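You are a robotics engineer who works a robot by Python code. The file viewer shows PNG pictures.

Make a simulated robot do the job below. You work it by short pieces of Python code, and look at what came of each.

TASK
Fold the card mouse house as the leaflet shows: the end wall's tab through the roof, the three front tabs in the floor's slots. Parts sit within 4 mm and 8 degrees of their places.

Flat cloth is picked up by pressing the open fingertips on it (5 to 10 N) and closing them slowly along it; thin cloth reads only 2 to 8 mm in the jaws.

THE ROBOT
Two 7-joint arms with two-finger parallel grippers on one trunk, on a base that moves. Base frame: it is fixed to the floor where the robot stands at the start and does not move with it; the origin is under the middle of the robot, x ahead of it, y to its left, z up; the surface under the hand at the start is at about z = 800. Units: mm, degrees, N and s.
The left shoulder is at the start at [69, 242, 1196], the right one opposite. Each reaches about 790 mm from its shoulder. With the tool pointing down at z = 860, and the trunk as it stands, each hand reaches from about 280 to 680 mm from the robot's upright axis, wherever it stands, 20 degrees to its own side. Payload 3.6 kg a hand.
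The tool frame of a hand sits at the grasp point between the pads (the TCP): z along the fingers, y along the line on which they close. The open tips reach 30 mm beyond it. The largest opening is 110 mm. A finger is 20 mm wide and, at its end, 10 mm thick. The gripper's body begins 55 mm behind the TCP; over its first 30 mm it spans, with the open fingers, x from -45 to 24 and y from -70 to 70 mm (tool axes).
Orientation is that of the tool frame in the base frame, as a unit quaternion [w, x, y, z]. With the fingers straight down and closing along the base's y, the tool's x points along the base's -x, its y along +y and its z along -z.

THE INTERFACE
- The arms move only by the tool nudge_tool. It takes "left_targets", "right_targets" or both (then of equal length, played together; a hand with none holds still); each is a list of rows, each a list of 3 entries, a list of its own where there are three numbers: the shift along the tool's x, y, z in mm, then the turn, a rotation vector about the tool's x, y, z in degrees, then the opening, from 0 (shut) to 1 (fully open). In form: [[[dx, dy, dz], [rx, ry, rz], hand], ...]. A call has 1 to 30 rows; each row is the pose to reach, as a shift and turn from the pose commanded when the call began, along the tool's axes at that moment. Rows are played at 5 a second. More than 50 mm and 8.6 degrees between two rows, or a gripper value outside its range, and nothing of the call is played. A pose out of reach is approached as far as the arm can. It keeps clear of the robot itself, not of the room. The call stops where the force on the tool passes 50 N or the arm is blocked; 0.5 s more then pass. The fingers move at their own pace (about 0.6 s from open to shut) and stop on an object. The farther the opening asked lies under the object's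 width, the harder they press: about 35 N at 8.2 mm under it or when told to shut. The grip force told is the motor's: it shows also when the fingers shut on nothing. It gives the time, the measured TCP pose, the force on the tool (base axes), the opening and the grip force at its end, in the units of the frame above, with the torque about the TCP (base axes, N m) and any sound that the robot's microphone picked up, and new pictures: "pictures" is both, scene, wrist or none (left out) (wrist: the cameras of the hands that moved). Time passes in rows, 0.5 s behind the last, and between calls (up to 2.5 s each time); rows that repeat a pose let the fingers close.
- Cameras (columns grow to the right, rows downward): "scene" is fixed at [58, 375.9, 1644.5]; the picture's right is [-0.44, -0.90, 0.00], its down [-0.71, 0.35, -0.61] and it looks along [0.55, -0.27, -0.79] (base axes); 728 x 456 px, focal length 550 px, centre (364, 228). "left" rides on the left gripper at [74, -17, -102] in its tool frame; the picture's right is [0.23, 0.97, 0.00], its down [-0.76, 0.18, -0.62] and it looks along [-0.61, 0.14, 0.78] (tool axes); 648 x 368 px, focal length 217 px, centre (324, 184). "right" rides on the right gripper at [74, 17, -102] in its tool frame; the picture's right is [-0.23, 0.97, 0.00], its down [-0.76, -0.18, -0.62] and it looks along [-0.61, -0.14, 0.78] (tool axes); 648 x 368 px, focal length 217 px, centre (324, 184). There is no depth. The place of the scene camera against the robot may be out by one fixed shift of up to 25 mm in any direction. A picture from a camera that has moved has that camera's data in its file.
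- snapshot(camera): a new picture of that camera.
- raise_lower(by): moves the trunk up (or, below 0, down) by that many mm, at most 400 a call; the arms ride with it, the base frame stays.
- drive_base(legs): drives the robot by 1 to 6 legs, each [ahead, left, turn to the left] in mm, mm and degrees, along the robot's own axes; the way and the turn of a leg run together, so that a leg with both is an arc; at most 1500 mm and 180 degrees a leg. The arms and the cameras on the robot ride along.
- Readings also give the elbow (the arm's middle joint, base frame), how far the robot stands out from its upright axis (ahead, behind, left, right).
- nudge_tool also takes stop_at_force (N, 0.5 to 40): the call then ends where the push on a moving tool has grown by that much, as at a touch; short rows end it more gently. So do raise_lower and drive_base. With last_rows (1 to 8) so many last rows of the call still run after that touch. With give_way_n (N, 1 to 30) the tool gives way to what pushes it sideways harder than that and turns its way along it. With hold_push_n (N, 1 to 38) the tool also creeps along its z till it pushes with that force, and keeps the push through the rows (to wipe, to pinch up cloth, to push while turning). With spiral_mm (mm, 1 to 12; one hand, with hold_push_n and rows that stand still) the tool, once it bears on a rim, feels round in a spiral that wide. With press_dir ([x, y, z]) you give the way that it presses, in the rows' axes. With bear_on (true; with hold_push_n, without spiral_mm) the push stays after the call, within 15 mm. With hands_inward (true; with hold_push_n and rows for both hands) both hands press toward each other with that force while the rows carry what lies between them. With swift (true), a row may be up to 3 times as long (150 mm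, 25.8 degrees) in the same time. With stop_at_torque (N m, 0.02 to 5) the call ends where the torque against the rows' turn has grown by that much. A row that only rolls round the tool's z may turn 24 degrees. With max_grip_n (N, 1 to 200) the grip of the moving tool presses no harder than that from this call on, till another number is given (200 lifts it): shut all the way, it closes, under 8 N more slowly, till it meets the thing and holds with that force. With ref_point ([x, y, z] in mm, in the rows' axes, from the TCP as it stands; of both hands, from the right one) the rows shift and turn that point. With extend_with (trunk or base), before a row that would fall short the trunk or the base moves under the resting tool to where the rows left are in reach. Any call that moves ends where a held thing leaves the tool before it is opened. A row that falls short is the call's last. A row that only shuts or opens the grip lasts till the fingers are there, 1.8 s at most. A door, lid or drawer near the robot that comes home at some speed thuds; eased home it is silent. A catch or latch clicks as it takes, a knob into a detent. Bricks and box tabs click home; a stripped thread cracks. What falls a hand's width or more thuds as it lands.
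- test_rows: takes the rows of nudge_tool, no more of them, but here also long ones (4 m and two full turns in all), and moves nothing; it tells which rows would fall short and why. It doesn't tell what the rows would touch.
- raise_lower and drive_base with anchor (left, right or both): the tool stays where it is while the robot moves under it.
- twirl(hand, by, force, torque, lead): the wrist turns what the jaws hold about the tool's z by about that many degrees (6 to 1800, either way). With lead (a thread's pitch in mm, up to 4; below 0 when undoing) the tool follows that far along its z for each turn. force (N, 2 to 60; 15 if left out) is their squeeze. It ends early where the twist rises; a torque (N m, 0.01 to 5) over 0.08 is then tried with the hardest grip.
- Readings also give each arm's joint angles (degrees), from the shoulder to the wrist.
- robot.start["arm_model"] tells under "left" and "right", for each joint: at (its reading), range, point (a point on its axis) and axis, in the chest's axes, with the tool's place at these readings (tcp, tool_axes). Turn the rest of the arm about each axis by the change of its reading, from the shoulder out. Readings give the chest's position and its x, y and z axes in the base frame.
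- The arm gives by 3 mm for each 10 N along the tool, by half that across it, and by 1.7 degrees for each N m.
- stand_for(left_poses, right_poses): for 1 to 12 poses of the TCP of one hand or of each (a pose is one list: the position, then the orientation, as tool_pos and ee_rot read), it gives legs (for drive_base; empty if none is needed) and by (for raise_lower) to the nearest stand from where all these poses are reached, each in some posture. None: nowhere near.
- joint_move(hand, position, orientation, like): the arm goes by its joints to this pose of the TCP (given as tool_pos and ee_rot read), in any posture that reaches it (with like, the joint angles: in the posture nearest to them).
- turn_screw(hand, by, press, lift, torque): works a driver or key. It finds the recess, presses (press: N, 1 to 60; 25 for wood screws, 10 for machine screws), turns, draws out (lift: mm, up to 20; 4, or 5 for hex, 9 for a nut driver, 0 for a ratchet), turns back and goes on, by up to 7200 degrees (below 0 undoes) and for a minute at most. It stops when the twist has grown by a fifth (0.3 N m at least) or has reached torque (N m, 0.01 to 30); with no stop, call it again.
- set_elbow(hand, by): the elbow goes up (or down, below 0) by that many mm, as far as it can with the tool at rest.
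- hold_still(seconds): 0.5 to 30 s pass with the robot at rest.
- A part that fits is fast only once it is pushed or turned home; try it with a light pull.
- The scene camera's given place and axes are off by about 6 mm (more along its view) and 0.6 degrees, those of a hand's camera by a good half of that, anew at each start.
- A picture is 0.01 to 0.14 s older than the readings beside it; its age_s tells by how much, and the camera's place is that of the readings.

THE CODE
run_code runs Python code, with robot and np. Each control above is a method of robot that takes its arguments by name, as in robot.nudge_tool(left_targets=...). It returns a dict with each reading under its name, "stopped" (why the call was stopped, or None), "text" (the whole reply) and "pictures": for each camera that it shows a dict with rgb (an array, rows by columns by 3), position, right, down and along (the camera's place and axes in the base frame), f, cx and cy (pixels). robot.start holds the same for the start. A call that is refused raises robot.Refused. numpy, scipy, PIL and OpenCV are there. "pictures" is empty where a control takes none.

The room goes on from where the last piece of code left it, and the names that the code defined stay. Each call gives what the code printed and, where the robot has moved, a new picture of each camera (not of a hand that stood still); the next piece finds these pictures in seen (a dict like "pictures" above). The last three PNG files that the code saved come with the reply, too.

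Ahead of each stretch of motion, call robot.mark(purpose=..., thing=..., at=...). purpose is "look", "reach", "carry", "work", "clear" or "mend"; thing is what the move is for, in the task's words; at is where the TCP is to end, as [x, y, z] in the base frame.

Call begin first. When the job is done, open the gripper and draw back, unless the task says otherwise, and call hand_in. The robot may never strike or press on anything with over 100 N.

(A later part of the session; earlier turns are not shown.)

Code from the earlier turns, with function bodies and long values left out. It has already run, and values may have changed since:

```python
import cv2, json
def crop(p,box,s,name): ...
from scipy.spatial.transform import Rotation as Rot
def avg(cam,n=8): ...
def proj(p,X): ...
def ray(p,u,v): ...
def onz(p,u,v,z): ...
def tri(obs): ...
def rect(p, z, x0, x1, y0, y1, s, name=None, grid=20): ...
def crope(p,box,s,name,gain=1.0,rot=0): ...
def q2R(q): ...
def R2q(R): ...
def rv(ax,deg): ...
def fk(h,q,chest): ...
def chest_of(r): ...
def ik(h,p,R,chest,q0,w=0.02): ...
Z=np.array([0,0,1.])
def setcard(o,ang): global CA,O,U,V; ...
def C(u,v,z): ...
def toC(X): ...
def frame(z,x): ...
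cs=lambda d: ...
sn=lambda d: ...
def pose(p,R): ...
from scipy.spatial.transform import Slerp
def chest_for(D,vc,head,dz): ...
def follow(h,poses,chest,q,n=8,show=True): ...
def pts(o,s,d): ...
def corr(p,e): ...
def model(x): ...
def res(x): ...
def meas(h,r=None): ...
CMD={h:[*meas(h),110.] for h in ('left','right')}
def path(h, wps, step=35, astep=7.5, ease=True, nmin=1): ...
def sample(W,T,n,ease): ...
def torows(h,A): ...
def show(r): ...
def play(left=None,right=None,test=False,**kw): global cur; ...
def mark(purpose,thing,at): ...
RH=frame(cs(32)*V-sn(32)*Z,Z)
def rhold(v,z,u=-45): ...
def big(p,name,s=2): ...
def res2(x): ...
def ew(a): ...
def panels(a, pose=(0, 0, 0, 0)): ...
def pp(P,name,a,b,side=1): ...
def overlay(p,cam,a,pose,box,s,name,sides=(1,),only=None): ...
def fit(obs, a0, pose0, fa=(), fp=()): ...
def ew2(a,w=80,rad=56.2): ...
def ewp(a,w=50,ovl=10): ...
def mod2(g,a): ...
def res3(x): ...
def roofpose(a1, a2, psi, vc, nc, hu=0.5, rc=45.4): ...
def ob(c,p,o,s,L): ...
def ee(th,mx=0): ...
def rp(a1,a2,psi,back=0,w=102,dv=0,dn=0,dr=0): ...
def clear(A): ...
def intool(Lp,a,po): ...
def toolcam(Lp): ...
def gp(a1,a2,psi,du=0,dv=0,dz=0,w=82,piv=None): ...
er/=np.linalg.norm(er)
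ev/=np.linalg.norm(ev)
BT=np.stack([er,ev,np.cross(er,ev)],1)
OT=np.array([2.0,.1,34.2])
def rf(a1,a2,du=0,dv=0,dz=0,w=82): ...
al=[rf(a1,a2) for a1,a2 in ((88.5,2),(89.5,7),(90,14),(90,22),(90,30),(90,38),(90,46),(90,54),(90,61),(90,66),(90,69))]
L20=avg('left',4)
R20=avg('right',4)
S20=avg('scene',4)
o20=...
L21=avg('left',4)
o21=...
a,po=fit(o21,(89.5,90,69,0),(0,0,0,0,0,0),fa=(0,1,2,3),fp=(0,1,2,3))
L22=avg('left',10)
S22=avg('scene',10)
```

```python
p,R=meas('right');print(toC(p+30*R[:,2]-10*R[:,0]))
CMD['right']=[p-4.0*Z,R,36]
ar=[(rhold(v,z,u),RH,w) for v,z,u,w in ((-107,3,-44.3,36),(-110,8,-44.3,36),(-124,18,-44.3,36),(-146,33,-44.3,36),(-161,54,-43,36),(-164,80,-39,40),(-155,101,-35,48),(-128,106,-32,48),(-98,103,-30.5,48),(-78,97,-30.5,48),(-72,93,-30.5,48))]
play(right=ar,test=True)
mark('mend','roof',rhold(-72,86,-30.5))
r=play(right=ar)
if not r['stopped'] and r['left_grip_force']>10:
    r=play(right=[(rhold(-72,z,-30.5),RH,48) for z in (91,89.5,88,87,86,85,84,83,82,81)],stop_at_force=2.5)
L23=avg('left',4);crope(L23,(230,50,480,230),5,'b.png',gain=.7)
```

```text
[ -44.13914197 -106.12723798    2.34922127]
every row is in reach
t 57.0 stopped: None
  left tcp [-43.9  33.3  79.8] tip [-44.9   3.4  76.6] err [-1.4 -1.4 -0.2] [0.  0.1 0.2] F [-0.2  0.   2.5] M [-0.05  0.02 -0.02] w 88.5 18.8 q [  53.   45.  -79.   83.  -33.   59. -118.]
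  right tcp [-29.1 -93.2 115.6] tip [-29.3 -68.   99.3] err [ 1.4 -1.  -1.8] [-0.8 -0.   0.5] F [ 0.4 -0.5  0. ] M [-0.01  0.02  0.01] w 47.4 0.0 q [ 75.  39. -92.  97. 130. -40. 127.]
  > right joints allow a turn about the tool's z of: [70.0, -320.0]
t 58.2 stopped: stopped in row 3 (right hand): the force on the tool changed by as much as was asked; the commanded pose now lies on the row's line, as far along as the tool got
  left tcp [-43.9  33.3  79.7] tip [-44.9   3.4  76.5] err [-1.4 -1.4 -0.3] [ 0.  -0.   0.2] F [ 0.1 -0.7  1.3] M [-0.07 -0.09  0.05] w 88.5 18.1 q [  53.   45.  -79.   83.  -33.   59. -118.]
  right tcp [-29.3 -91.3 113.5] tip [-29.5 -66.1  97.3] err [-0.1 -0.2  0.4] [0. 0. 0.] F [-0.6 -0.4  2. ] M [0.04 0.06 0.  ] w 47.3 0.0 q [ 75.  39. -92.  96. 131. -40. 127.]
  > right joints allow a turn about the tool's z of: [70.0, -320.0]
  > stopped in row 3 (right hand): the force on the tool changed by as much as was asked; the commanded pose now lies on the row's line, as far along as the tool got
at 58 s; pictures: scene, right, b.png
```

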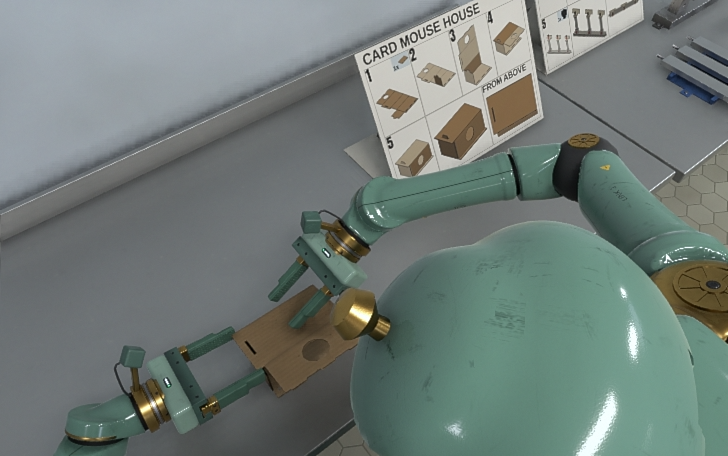

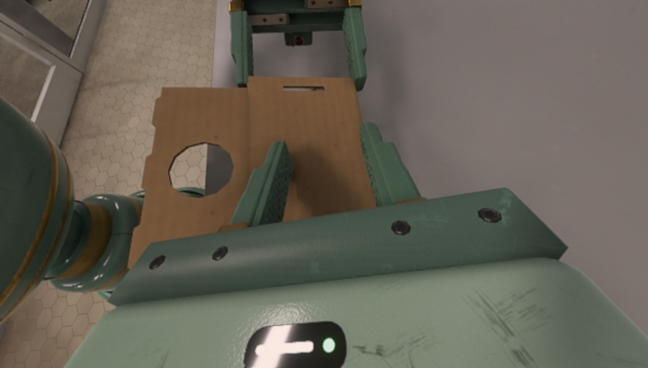

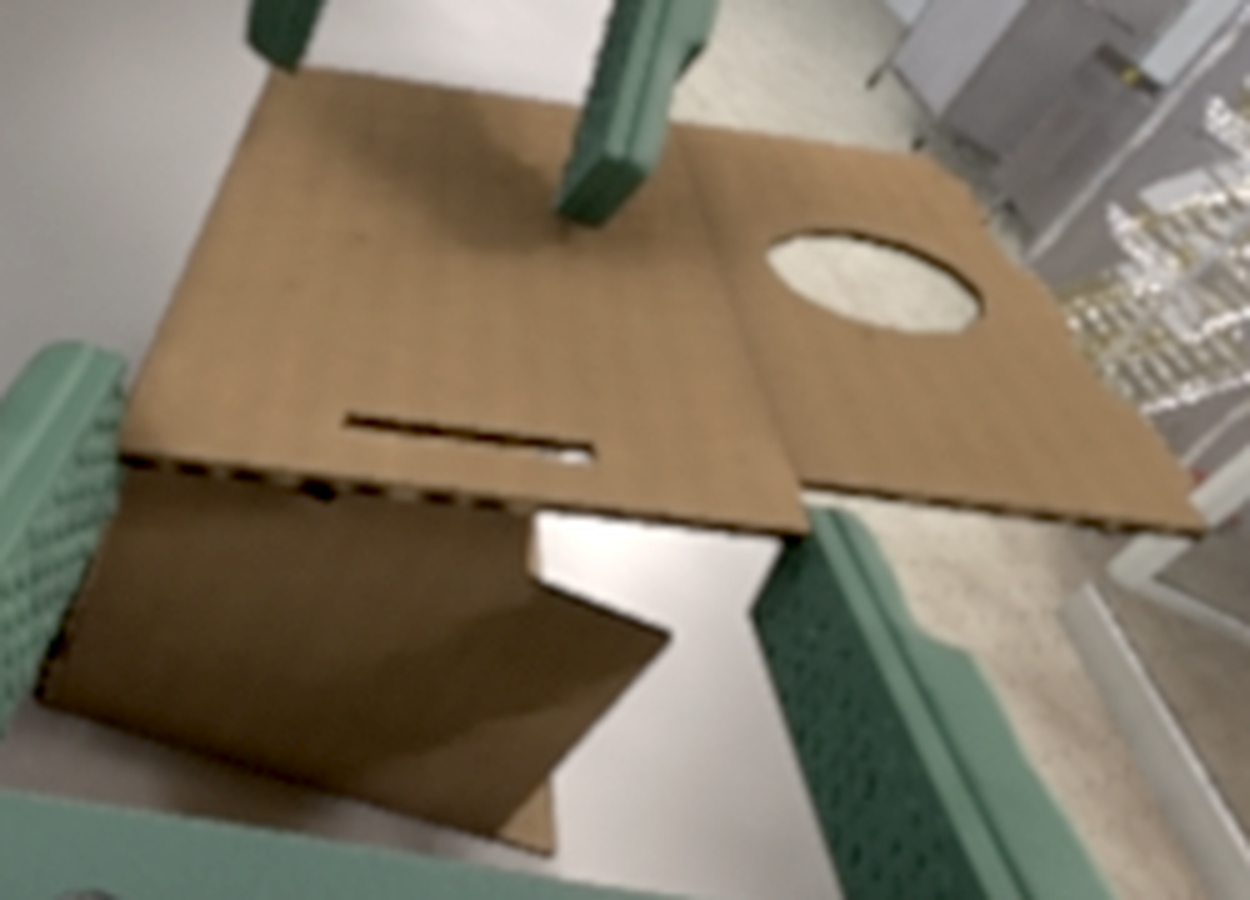

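```python
mark('work','hold the roof down on the tab',CMD['right'][0])
r=play(right=[tuple(CMD['right'])]*3,hold_push_n=3.5,press_dir=[float(a) for a in CMD['right'][1].T@(-Z)],bear_on=True)
RE=frame(-cs(20)*V-sn(20)*Z,Z)
def tipat(u,v,z,R,w): return C(u,v,z)-30*R[:,2],R,w
def endpush(v,w=0): return C(-45,v,52)-30*RE[:,2]-9.5*RE[:,0],RE,w   # upper tip corner
if r['right_contact_force'][2]>1.5:
    p0,Rc,_=CMD['left'];sl=Slerp([0,1],Rot.from_matrix([Rc,RE]))
    mark('mend','end wall',endpush(2)[0])
    r=play([(p0,Rc,100),tipat(-44,12,75,sl(.15).as_matrix(),100),tipat(-45,19,62,sl(.5).as_matrix(),90),tipat(-45,18,48,sl(.85).as_matrix(),40),endpush(10),endpush(6)],max_grip_n=200)
L24=avg('left',6);R24=avg('right',6);crope(L24,(210,60,450,240),5,'b.png',gain=.6);crope(R24,(220,30,390,150),7,'a.png',gain=.7)
```

```text
t 59.0 stopped: None
  left tcp [-43.9  33.3  79.6] tip [-44.9   3.5  76.4] err [-1.4 -1.4 -0.4] [ 0.1 -0.   0.2] F [ 0.6 -0.2  0.9] M [-0.07 -0.13  0.05] w 88.5 18.6 q [  53.   45.  -79.   83.  -33.   59. -119.]
  right tcp [-29.3 -91.4 113.1] tip [-29.5 -66.2  96.9] err [-0.2 -0.4  0.6] [0. 0. 0.] F [-1.3 -0.7  3. ] M [0.08 0.1  0.  ] w 47.8 0.5 q [ 75.  39. -91.  96. 131. -40. 127.]
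  > left_mean force: [0.55, -0.03, 0.98]
  > right_mean force: [-0.94, -0.48, 2.06]
  > right joints allow a turn about the tool's z of: [70.0, -320.0]
t 60.8 stopped: None
  left tcp [-44.7  37.5  52.9] tip [-44.6   9.3  42.6] err [ 0.3  0.1 -0.4] [ 0.  -0.   0.1] F [-0.3 -1.5  1.5] M [-0.01  0.   -0.01] w 0.2 25.2 q [  57.   47.  -83.   89.  -44.   46. -115.]
  right tcp [-28.7 -91.1 110.7] tip [-28.9 -65.9  94.5] err [ 0.5 -0.1 -1.8] [0. 0. 0.] F [ 0.6 -1.1  4.2] M [0.04 0.09 0.03] w 47.4 0.0 q [ 74.  38. -91.  96. 131. -40. 127.]
  > left joints allow a turn about the tool's z of: [60.0, -340.0]
at 61 s; pictures: scene, left, b.png, a.png
```

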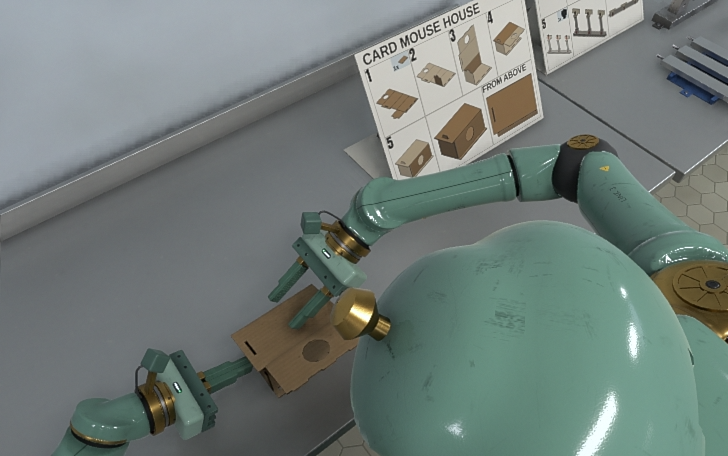

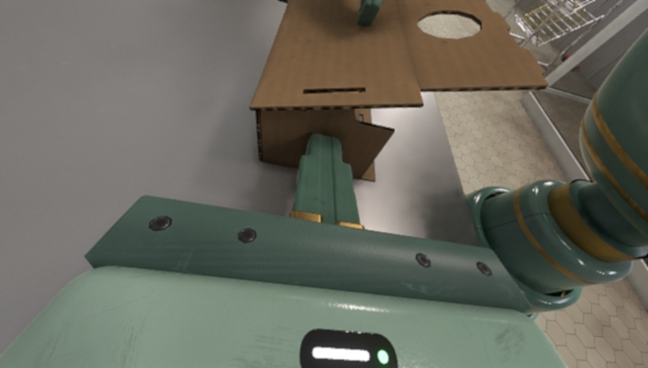

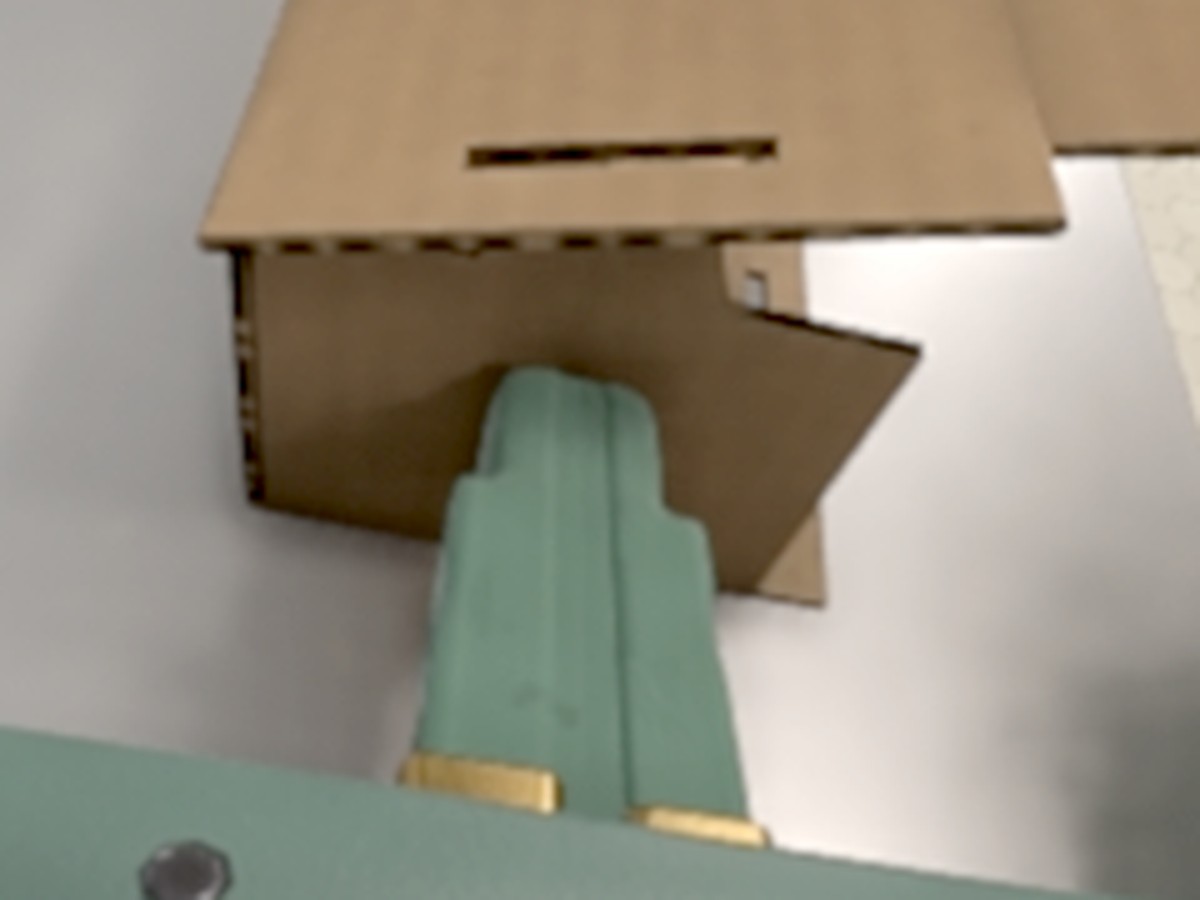

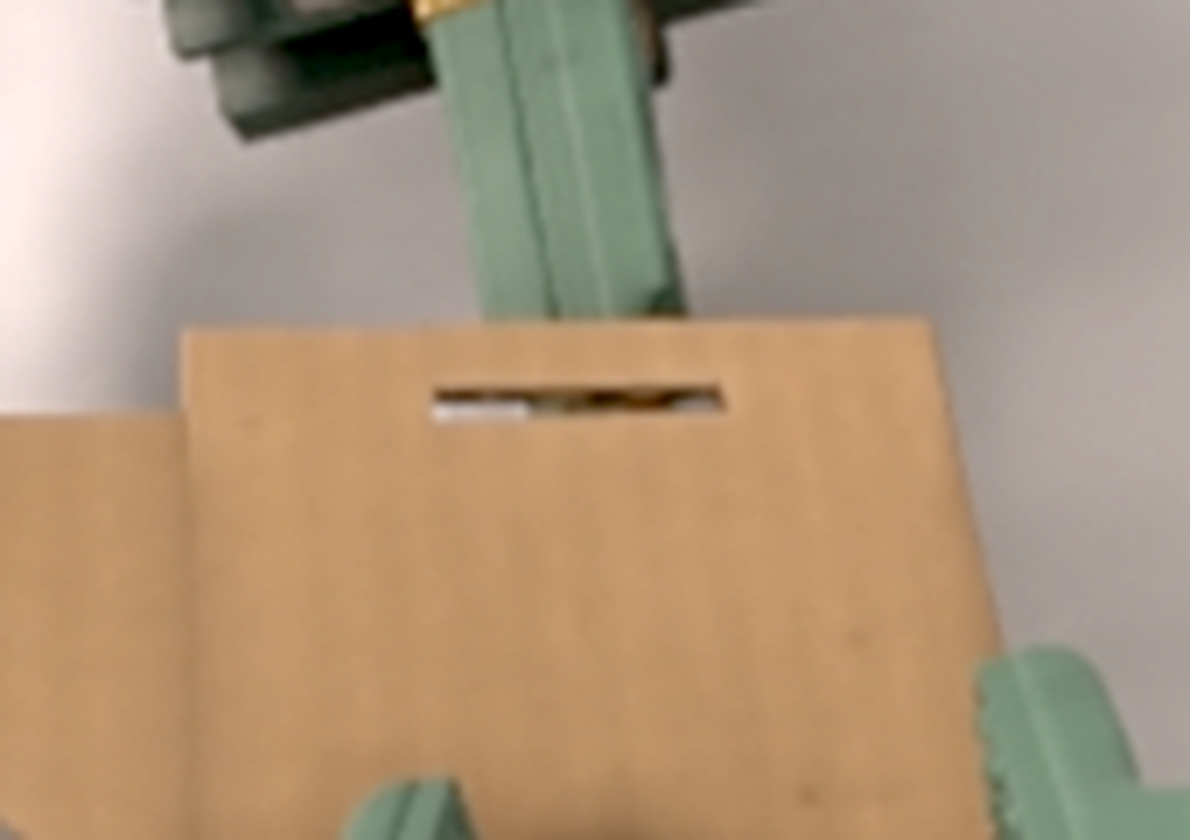

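```python
o24=ob('left',L24,(210,60),5,[('roof',28.6,-2.2,-1,471,146),('roof',28.6,1.8,-1,465,169),('roof',62.4,-2.2,-1,774,137),('roof',62.4,1.8,-1,778,162),('roof',90.7,11.3,-1,1067,221),('roof',90.7,0,-1,1050,144),('roof',0,11.3,-1,197,238),('end',62.5,-61.35,-1,728,312),('end',62.5,-87.8,-1,921,355),('floor',-101.9,0,-1,826,607),('floor',0,0,-1,254,503)])
a,po=fit(o24,(89.5,90,69,0),(0,0,0,0,0,0),fa=(0,1,2),fp=(0,1,2,3))
tp,tR=meas('left');fc=L24['position']-tR@np.array([74-9.5,-17,-132.]);print('finger corner',toC(fc))
for e in (a[0],90.2): print(e,toC(pp(panels([e]+a[1:],po),'end',50.5,-45,-1)))
vt=toC(pp(panels([90.2]+a[1:],po),'end',50.5,-45,-1))[1]-(toC(fc)[1]-6);print(vt)
mark('work','end wall tab into the roof slot',endpush(vt)[0])
r=play([endpush(vt+d) for d in (3.4,2.4,1.8,1.3,.9,.5,.1,-.3,-.7)])
L25=avg('left',6);R25=avg('right',6);crope(L25,(210,60,450,240),5,'b.png',gain=.6);crope(R25,(220,30,390,150),7,'a.png',gain=.7)
```

```text
angles [88.7 90.2 72.6  0. ] pose [-0.1  0.4  0.5  1.2  0.   0. ] res [ 0.1  0.6  0.5  0.5  0.2  0.6 -0.4  0.2 -0.4 -1.3 -0.5  0.1  0.5 -0.9
  0.1 -0.2  1.3  0.1 -0.2  0.7 -1.6  0.1]
finger corner [-45.80835134   5.96446149  50.96270573]
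88.66372265444168 [-45.07191471   2.24483123  52.7449435 ]
90.2 [-45.05942718   0.89122696  52.78786168]
0.9267654737446054
t 62.7 stopped: None
  left tcp [-45.   33.   53.2] tip [-44.8   4.8  42.9] err [-0.   1.3 -0.1] [ 0.  -0.1  0.3] F [-0.1  2.6  0. ] M [-0.02 -0.03 -0.01] w 0.2 25.8 q [  57.   46.  -83.   89.  -44.   45. -114.]
  right tcp [-28.7 -91.2 110.7] tip [-28.9 -66.   94.5] err [ 0.5 -0.2 -1.8] [0. 0. 0.] F [ 0.3 -1.6  3.1] M [0.01 0.14 0.03] w 47.4 0.2 q [ 74.  39. -91.  96. 131. -40. 127.]
  > left joints allow a turn about the tool's z of: [70.0, -340.0]
at 63 s; pictures: scene, left, b.png, a.png
```

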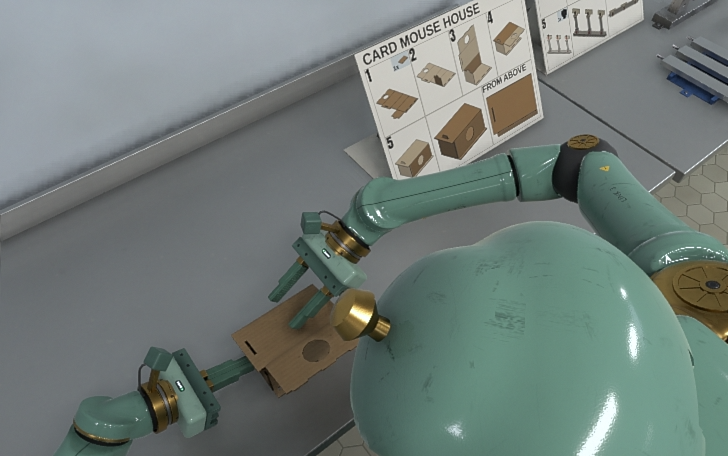

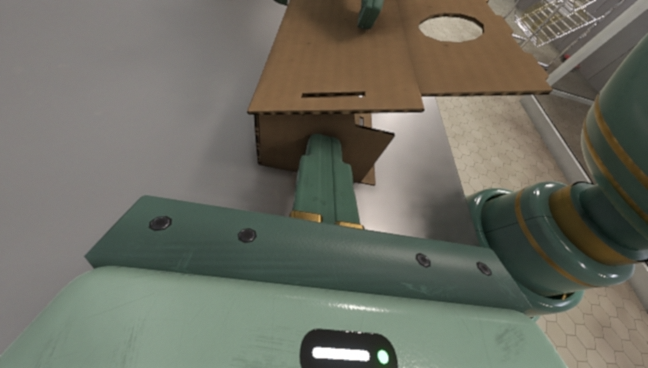

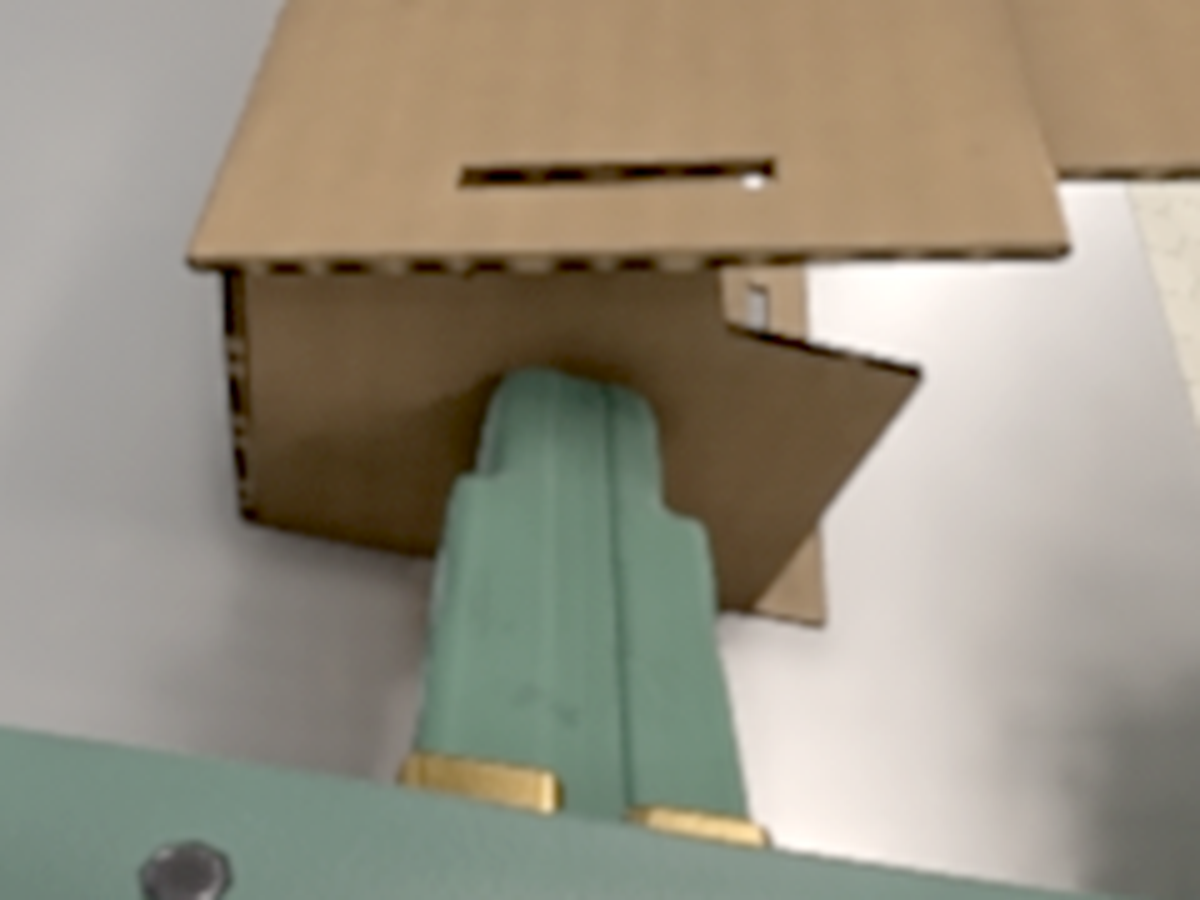

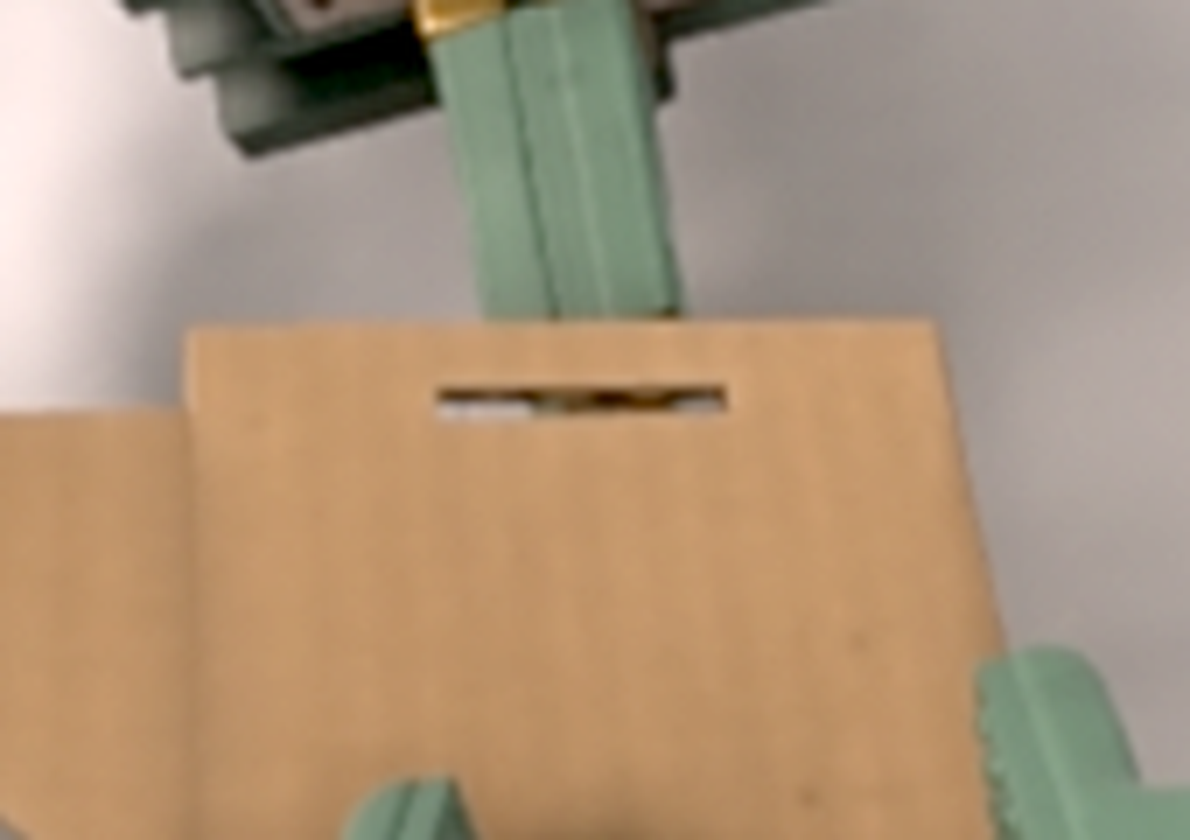

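```python
p,R=meas('right');CMD['right']=[p-0.7*Z,R,48]
p0=CMD['right'][0].copy();RR=R.copy()
mark('work','end wall tab into the roof slot',p0+2.2*Z)
r=play(right=[(p0+1.2*Z,RR,48),(p0+2.2*Z,RR,48)])
L26=avg('left',6);R26=avg('right',6);crope(L26,(210,60,450,240),5,'b.png',gain=.6);crope(R26,(265,65,345,110),14,'a.png',gain=.6);crope(R25,(265,65,345,110),14,'c.png',gain=.6)
```

```text
t 63.5 stopped: None
  left tcp [-45.9  30.6  52.9] tip [-45.8   2.4  42.7] err [-0.9 -1.  -0.4] [-0.2 -0.   0.2] F [ 1.1  0.3 -0.5] M [0.02 0.01 0.01] w 0.2 25.8 q [  57.   46.  -84.   89.  -44.   45. -114.]
  right tcp [-29.8 -91.7 112.3] tip [-30.  -66.4  96.1] err [-1.1 -0.5  0.1] [ 0.1 -0.  -0.1] F [-0.8 -0.4  0.6] M [0.   0.06 0.03] w 47.5 0.0 q [ 75.  39. -92.  96. 130. -40. 127.]
  > right joints allow a turn about the tool's z of: [70.0, -320.0]
at 64 s; pictures: scene, b.png, a.png, c.png
```

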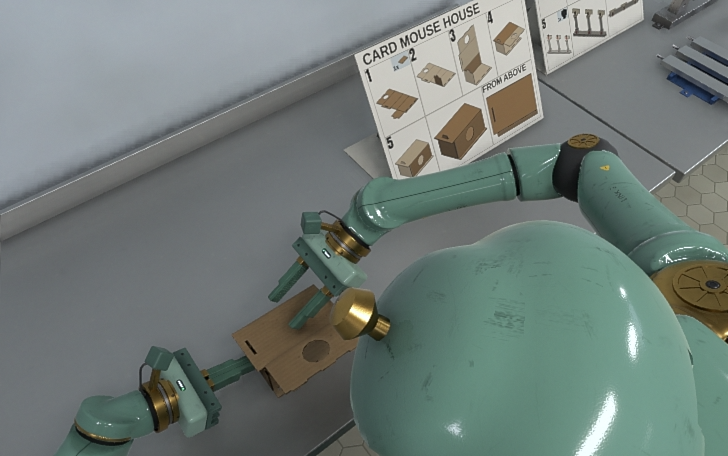

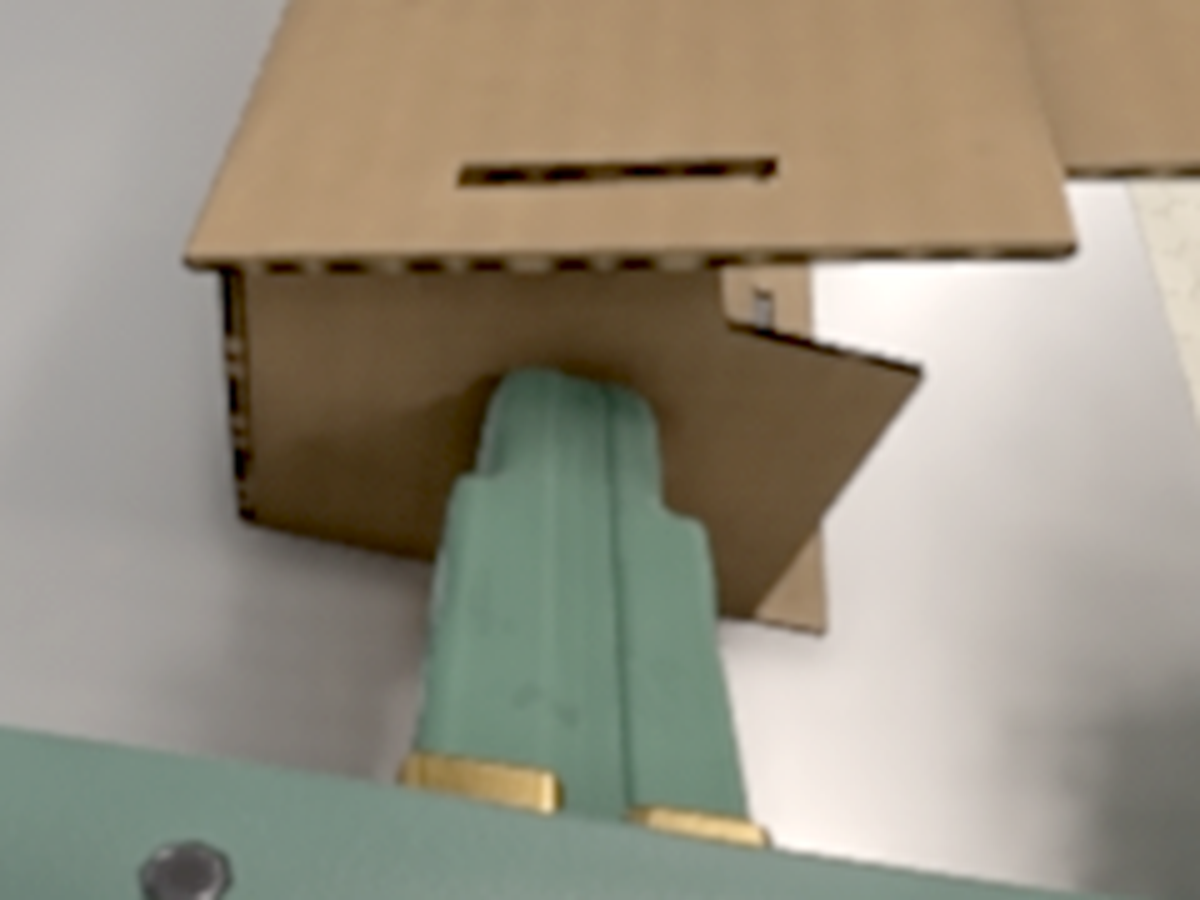

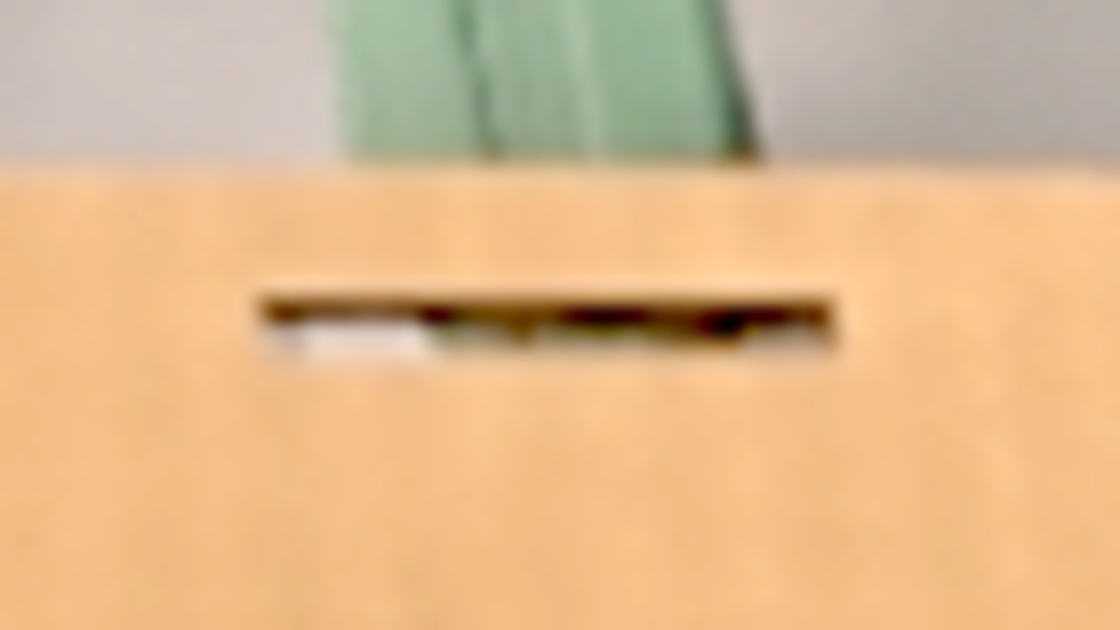

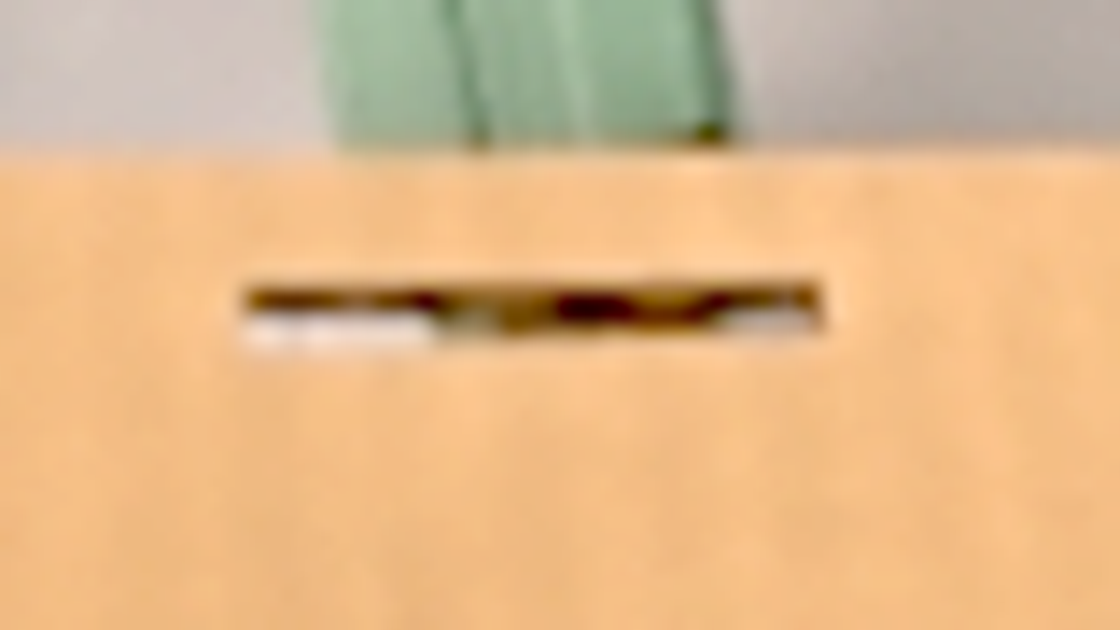

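```python
def track(obs,pnew,win=15):
    p=obs[0][1];s=3
    g0=cv2.resize(cv2.cvtColor(p['rgb'],cv2.COLOR_RGB2GRAY),None,fx=s,fy=s,interpolation=cv2.INTER_CUBIC);g1=cv2.resize(cv2.cvtColor(pnew['rgb'],cv2.COLOR_RGB2GRAY),None,fx=s,fy=s,interpolation=cv2.INTER_CUBIC)
    uv=np.array([[o[6],o[7]] for o in obs],np.float32)*s-.5
    n,stt,err=cv2.calcOpticalFlowPyrLK(g0,g1,uv[:,None],None,winSize=(win*2+1,win*2+1),maxLevel=2)
    n=(n[:,0]+.5)/s;print((n-(uv+.5)/s).round(1).tolist())
    return [(o[0],pnew,*o[2:6],float(a),float(b)) for o,(a,b) in zip(obs,n)]
o25=track(o24,L25);o26=track(o25,L26)
for o in (o24,o25,o26):
    a,po=fit(o,(89.5,90,69,0),(0,0,0,0,0,0),fa=(0,1,2),fp=(0,1,2,3))
```

```text
[[-1.5, 4.0], [-1.5, 4.0], [-0.20000000298023224, 3.5999999046325684], [-0.30000001192092896, 3.4000000953674316], [1.0, 5.099999904632568], [1.100000023841858, 4.900000095367432], [-2.5999999046325684, 4.099999904632568], [-0.8999999761581421, 3.9000000953674316], [0.4000000059604645, 4.400000095367432], [0.10000000149011612, 4.0], [-1.5, 3.4000000953674316]]
[[-0.30000001192092896, -0.20000000298023224], [-0.30000001192092896, -0.20000000298023224], [-0.10000000149011612, 0.6000000238418579], [-0.800000011920929, 0.4000000059604645], [1.5, -0.20000000298023224], [1.600000023841858, -0.10000000149011612], [-0.6000000238418579, -0.10000000149011612], [0.10000000149011612, -0.699999988079071], [0.20000000298023224, -0.30000001192092896], [0.20000000298023224, 1.5], [-0.30000001192092896, 0.10000000149011612]]
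angles [88.7 90.2 72.6  0. ] pose [-0.1  0.4  0.5  1.2  0.   0. ] res [ 0.1  0.6  0.5  0.5  0.2  0.6 -0.4  0.2 -0.4 -1.3 -0.5  0.1  0.5 -0.9
  0.1 -0.2  1.3  0.1 -0.2  0.7 -1.6  0.1]
angles [88.8 90.3 72.5  0. ] pose [-0.2 -0.   0.1  2.8  0.   0. ] res [ 0.2  0.3  0.5  0.4  0.2  1.  -0.3  0.9 -0.4 -1.5 -0.6 -0.4  0.4 -1.
  0.4 -0.1  1.1  0.  -0.3  0.8 -1.7  0.2]
angles [90.3 90.3 71.9  0. ] pose [ 0.8 -1.  -0.7  1.3  0.   0. ] res [ 0.2  0.5  0.3  0.6  0.6  0.3  0.6  0.5 -0.8 -1.1 -0.9 -0.3  0.2 -0.9
  0.4 -0.1  1.1  0.  -0.4  0.9 -1.6  0.1]
at 64 s; pictures: none, as the robot has not moved
```

```python
p0=CMD['right'][0].copy()
def dn(d):
    h=61*sn(18.1)-d;return (p0-d*Z-(np.sqrt(61**2-max(h,0)**2)-61*cs(18.1))*.9*U,RR,48)
mark('work','press the roof over the end wall tab',dn(20)[0])
r=play(right=[dn(d) for d in (1.2,2.4,3.6,5,7,10,13,15.5,17.5,19,20,21,22,23,24)],stop_at_force=4)
L27=avg('left',6);R27=avg('right',6);crope(L27,(210,60,450,240),5,'b.png',gain=.6)
```

```text
t 66.8 stopped: stopped in row 14 (right hand): the force on the tool changed by as much as was asked; the commanded pose now lies on the row's line, as far along as the tool got
  left tcp [-46.1  30.8  52.8] tip [-45.8   2.6  42.6] err [-1.1 -0.9 -0.5] [-0.  -0.   0.5] F [ 0.2  0.5 -0.1] M [ 0.04 -0.01  0.  ] w 0.2 25.3 q [  57.   46.  -84.   89.  -44.   45. -114.]
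  right tcp [-31.7 -93.   92.7] tip [-31.8 -67.8  76.5] err [ 0.1 -0.1  0.3] [0. 0. 0.] F [0.7 0.1 1.8] M [0.03 0.04 0.01] w 47.7 0.2 q [ 72.  38. -91.  94. 130. -39. 124.]
  > right joints allow a turn about the tool's z of: [70.0, -320.0]
  > heard: click
  > stopped in row 14 (right hand): the force on the tool changed by as much as was asked; the commanded pose now lies on the row's line, as far along as the tool got
at 67 s; pictures: scene, right, b.png
```

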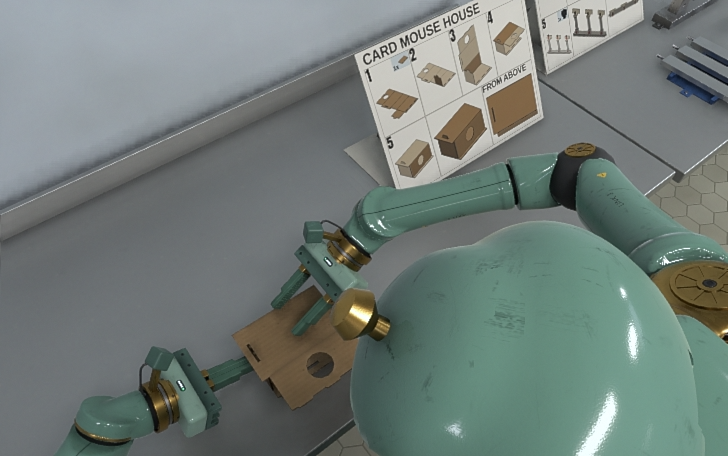

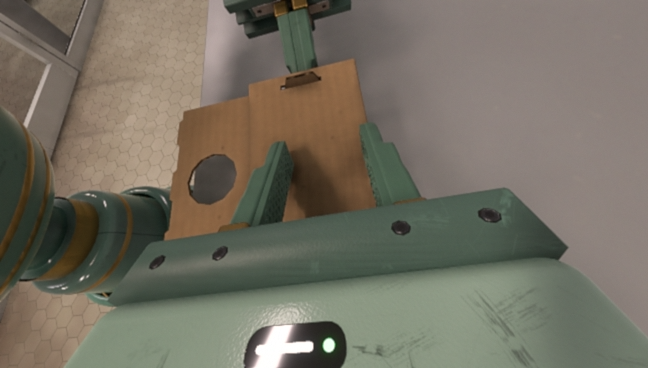

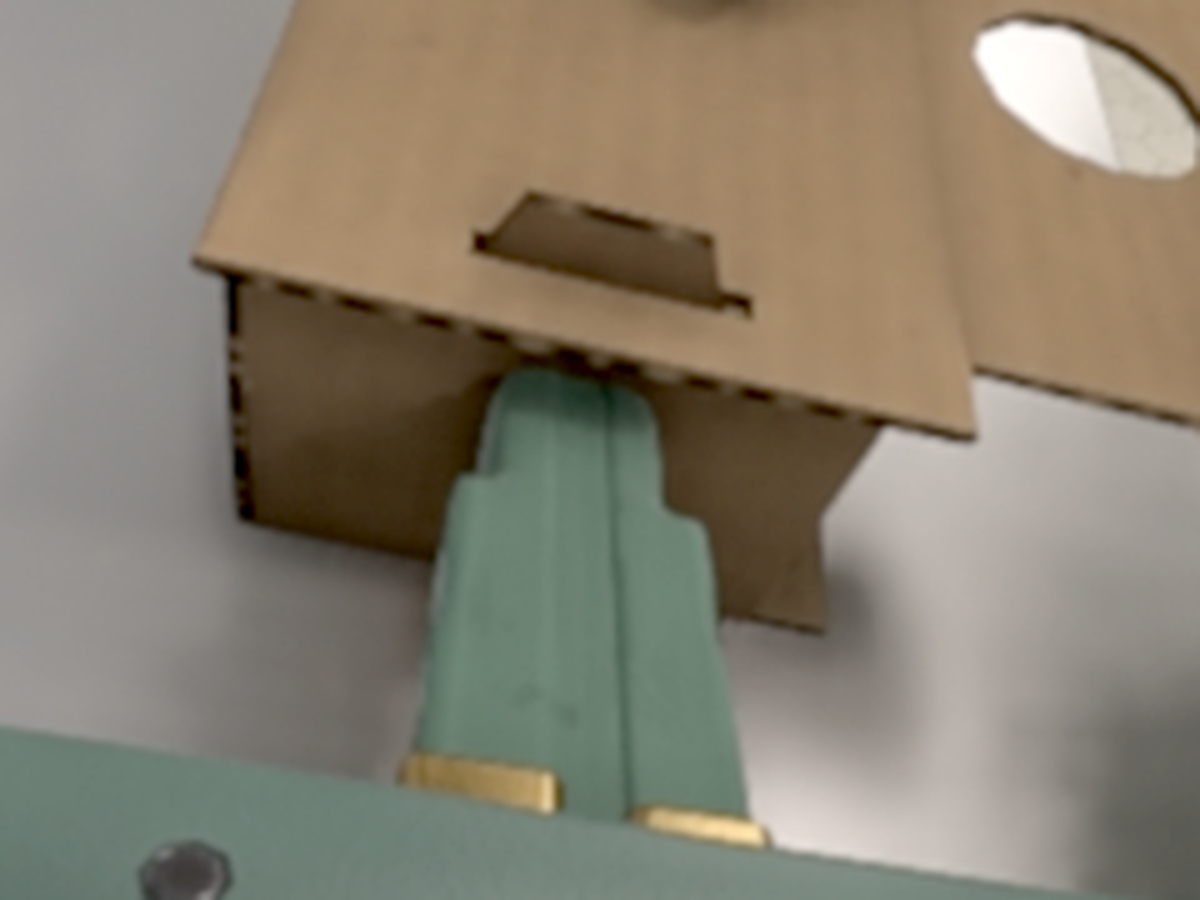

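```python
o27=ob('left',L27,(210,60),5,[('roof',28.6,-2.2,-1,477,229),('roof',28.6,1.8,-1,470,252),('roof',62.4,-2.2,-1,750,296),('roof',62.4,1.8,-1,752,320),('roof',90.7,11.3,-1,978,433),('roof',90.7,0,-1,971,364),('roof',0,11.3,-1,191,256),('end',73.5,-34.35,1,528,190),('end',73.5,-56.35,1,713,233),('floor',-101.9,0,-1,827,634),('floor',0,0,-1,245,520)])
a,po=fit(o27,(90,90,90,0),(0,0,0,0,0,0),fa=(0,1,2),fp=(0,1,2,3));A27,PO27=a,po
print(toC(panels(a,po)['front'][0]))
RF=frame(-cs(27)*V-sn(27)*Z,Z)
def fw(a3,rho=44,gap=0,dz=0,vt=-25):
    P=panels(A27[:3]+[a3],PO27);c=toC(pp(P,'front',rho,vt,-1)-gap*P['front'][3])
    return tipat(c[0]-8,vt,c[2]+8.2+dz-.7,RF,0)
mark('work','hold the house down by its roof',CMD['right'][0])
r=play(right=[tuple(CMD['right'])]*3,hold_push_n=10,press_dir=[float(x) for x in CMD['right'][1].T@(-Z)],bear_on=True)
RM=frame(-cs(24)*V-sn(24)*Z,Z)
al=[tipat(-48,13,43,RE,0),tipat(-68,24,46,RE,0),tipat(-100,25,60,RM,0),tipat(-128,17,81,RF,0),tipat(-141,-5,86,RF,0),fw(0,gap=7)]
al+=[fw(x) for x in (5,17,31,45,57,65,69)]
clear(al[5::2]);play(al,test=True)
mark('work','fold the front wall down',fw(90)[0])
r=play(al)
L28=avg('left',6);R28=avg('right',6);S28=avg('scene',6);crope(L28,(100,60,400,260),4,'b.png',gain=.6);crope(S28,(220,290,370,410),7,'a.png',gain=.7)
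```

```text
angles [89.6 90.9 88.8  0. ] pose [ 0.5 -1.3 -0.7  1.2  0.   0. ] res [-0.3  0.6  0.1  0.6  0.1  0.2 -0.4  0.1  0.1 -0.5 -0.4 -0.5  0.7 -0.7
 -0.1 -0.5  1.1  0.5 -0.2  0.6 -1.3 -0.1]
[-91.11079594  -0.20130569  66.29171113]
t 67.8 stopped: None
  left tcp [-46.4  30.7  53. ] tip [-46.2   2.5  42.7] err [-1.4 -0.9 -0.3] [ 0.  -0.1  0.3] F [-0.1  0.8  1.8] M [-0.03 -0.01  0.01] w 0.2 25.2 q [  57.   46.  -84.   89.  -44.   45. -114.]
  right tcp [-31.8 -92.1  90.7] tip [-32.  -66.8  74.6] err [ 0.1 -0.7  2.2] [0. 0. 0.] F [ 0.6  0.4 11.7] M [ 0.21 -0.02 -0.02] w 47.7 0.1 q [ 71.  38. -90.  94. 131. -39. 124.]
  > left_mean force: [-0.1, 0.11, -0.23]
  > right_mean force: [-0.02, 0.14, 7.22]
  > right joints allow a turn about the tool's z of: [70.0, -320.0]
tip [-143.  -25.   82.] tipminz 73.3 body minz 81 minv 40 cam [-124.   63.  217.] wrist [-143.  171.  182.]
tip [-142.  -25.   62.] tipminz 53.3 body minz 61 minv 40 cam [-123.   63.  197.] wrist [-142.  171.  162.]
tip [-132.  -25.   44.] tipminz 34.7 body minz 42 minv 40 cam [-113.   63.  178.] wrist [-132.  171.  144.]
tip [-119.  -25.   35.] tipminz 25.6 body minz 33 minv 40 cam [-100.   63.  169.] wrist [-119.  171.  134.]
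every row is in reach
t 70.8 stopped: None
  left tcp [-118.1    1.4   45.6] tip [-118.   -25.4   32. ] err [-1.6 -0.3 -1.2] [-0.1 -0.   0.1] F [-2.9 -0.2  1.7] M [-0.06  0.03 -0.03] w 0.2 25.3 q [ 60.  50. -94. 107. -58.  25. -90.]
  right tcp [-32.  -92.2  90.7] tip [-32.1 -66.8  74.7] err [-0.  -0.8  2.2] [ 0.1 -0.  -0. ] F [-1.  -0.4  9.7] M [ 0.18 -0.05 -0.02] w 47.7 0.0 q [ 71.  38. -90.  94. 131. -39. 123.]
  > left joints allow a turn about the tool's z of: [90.0, -360.0]
at 71 s; pictures: scene, left, b.png, a.png
```

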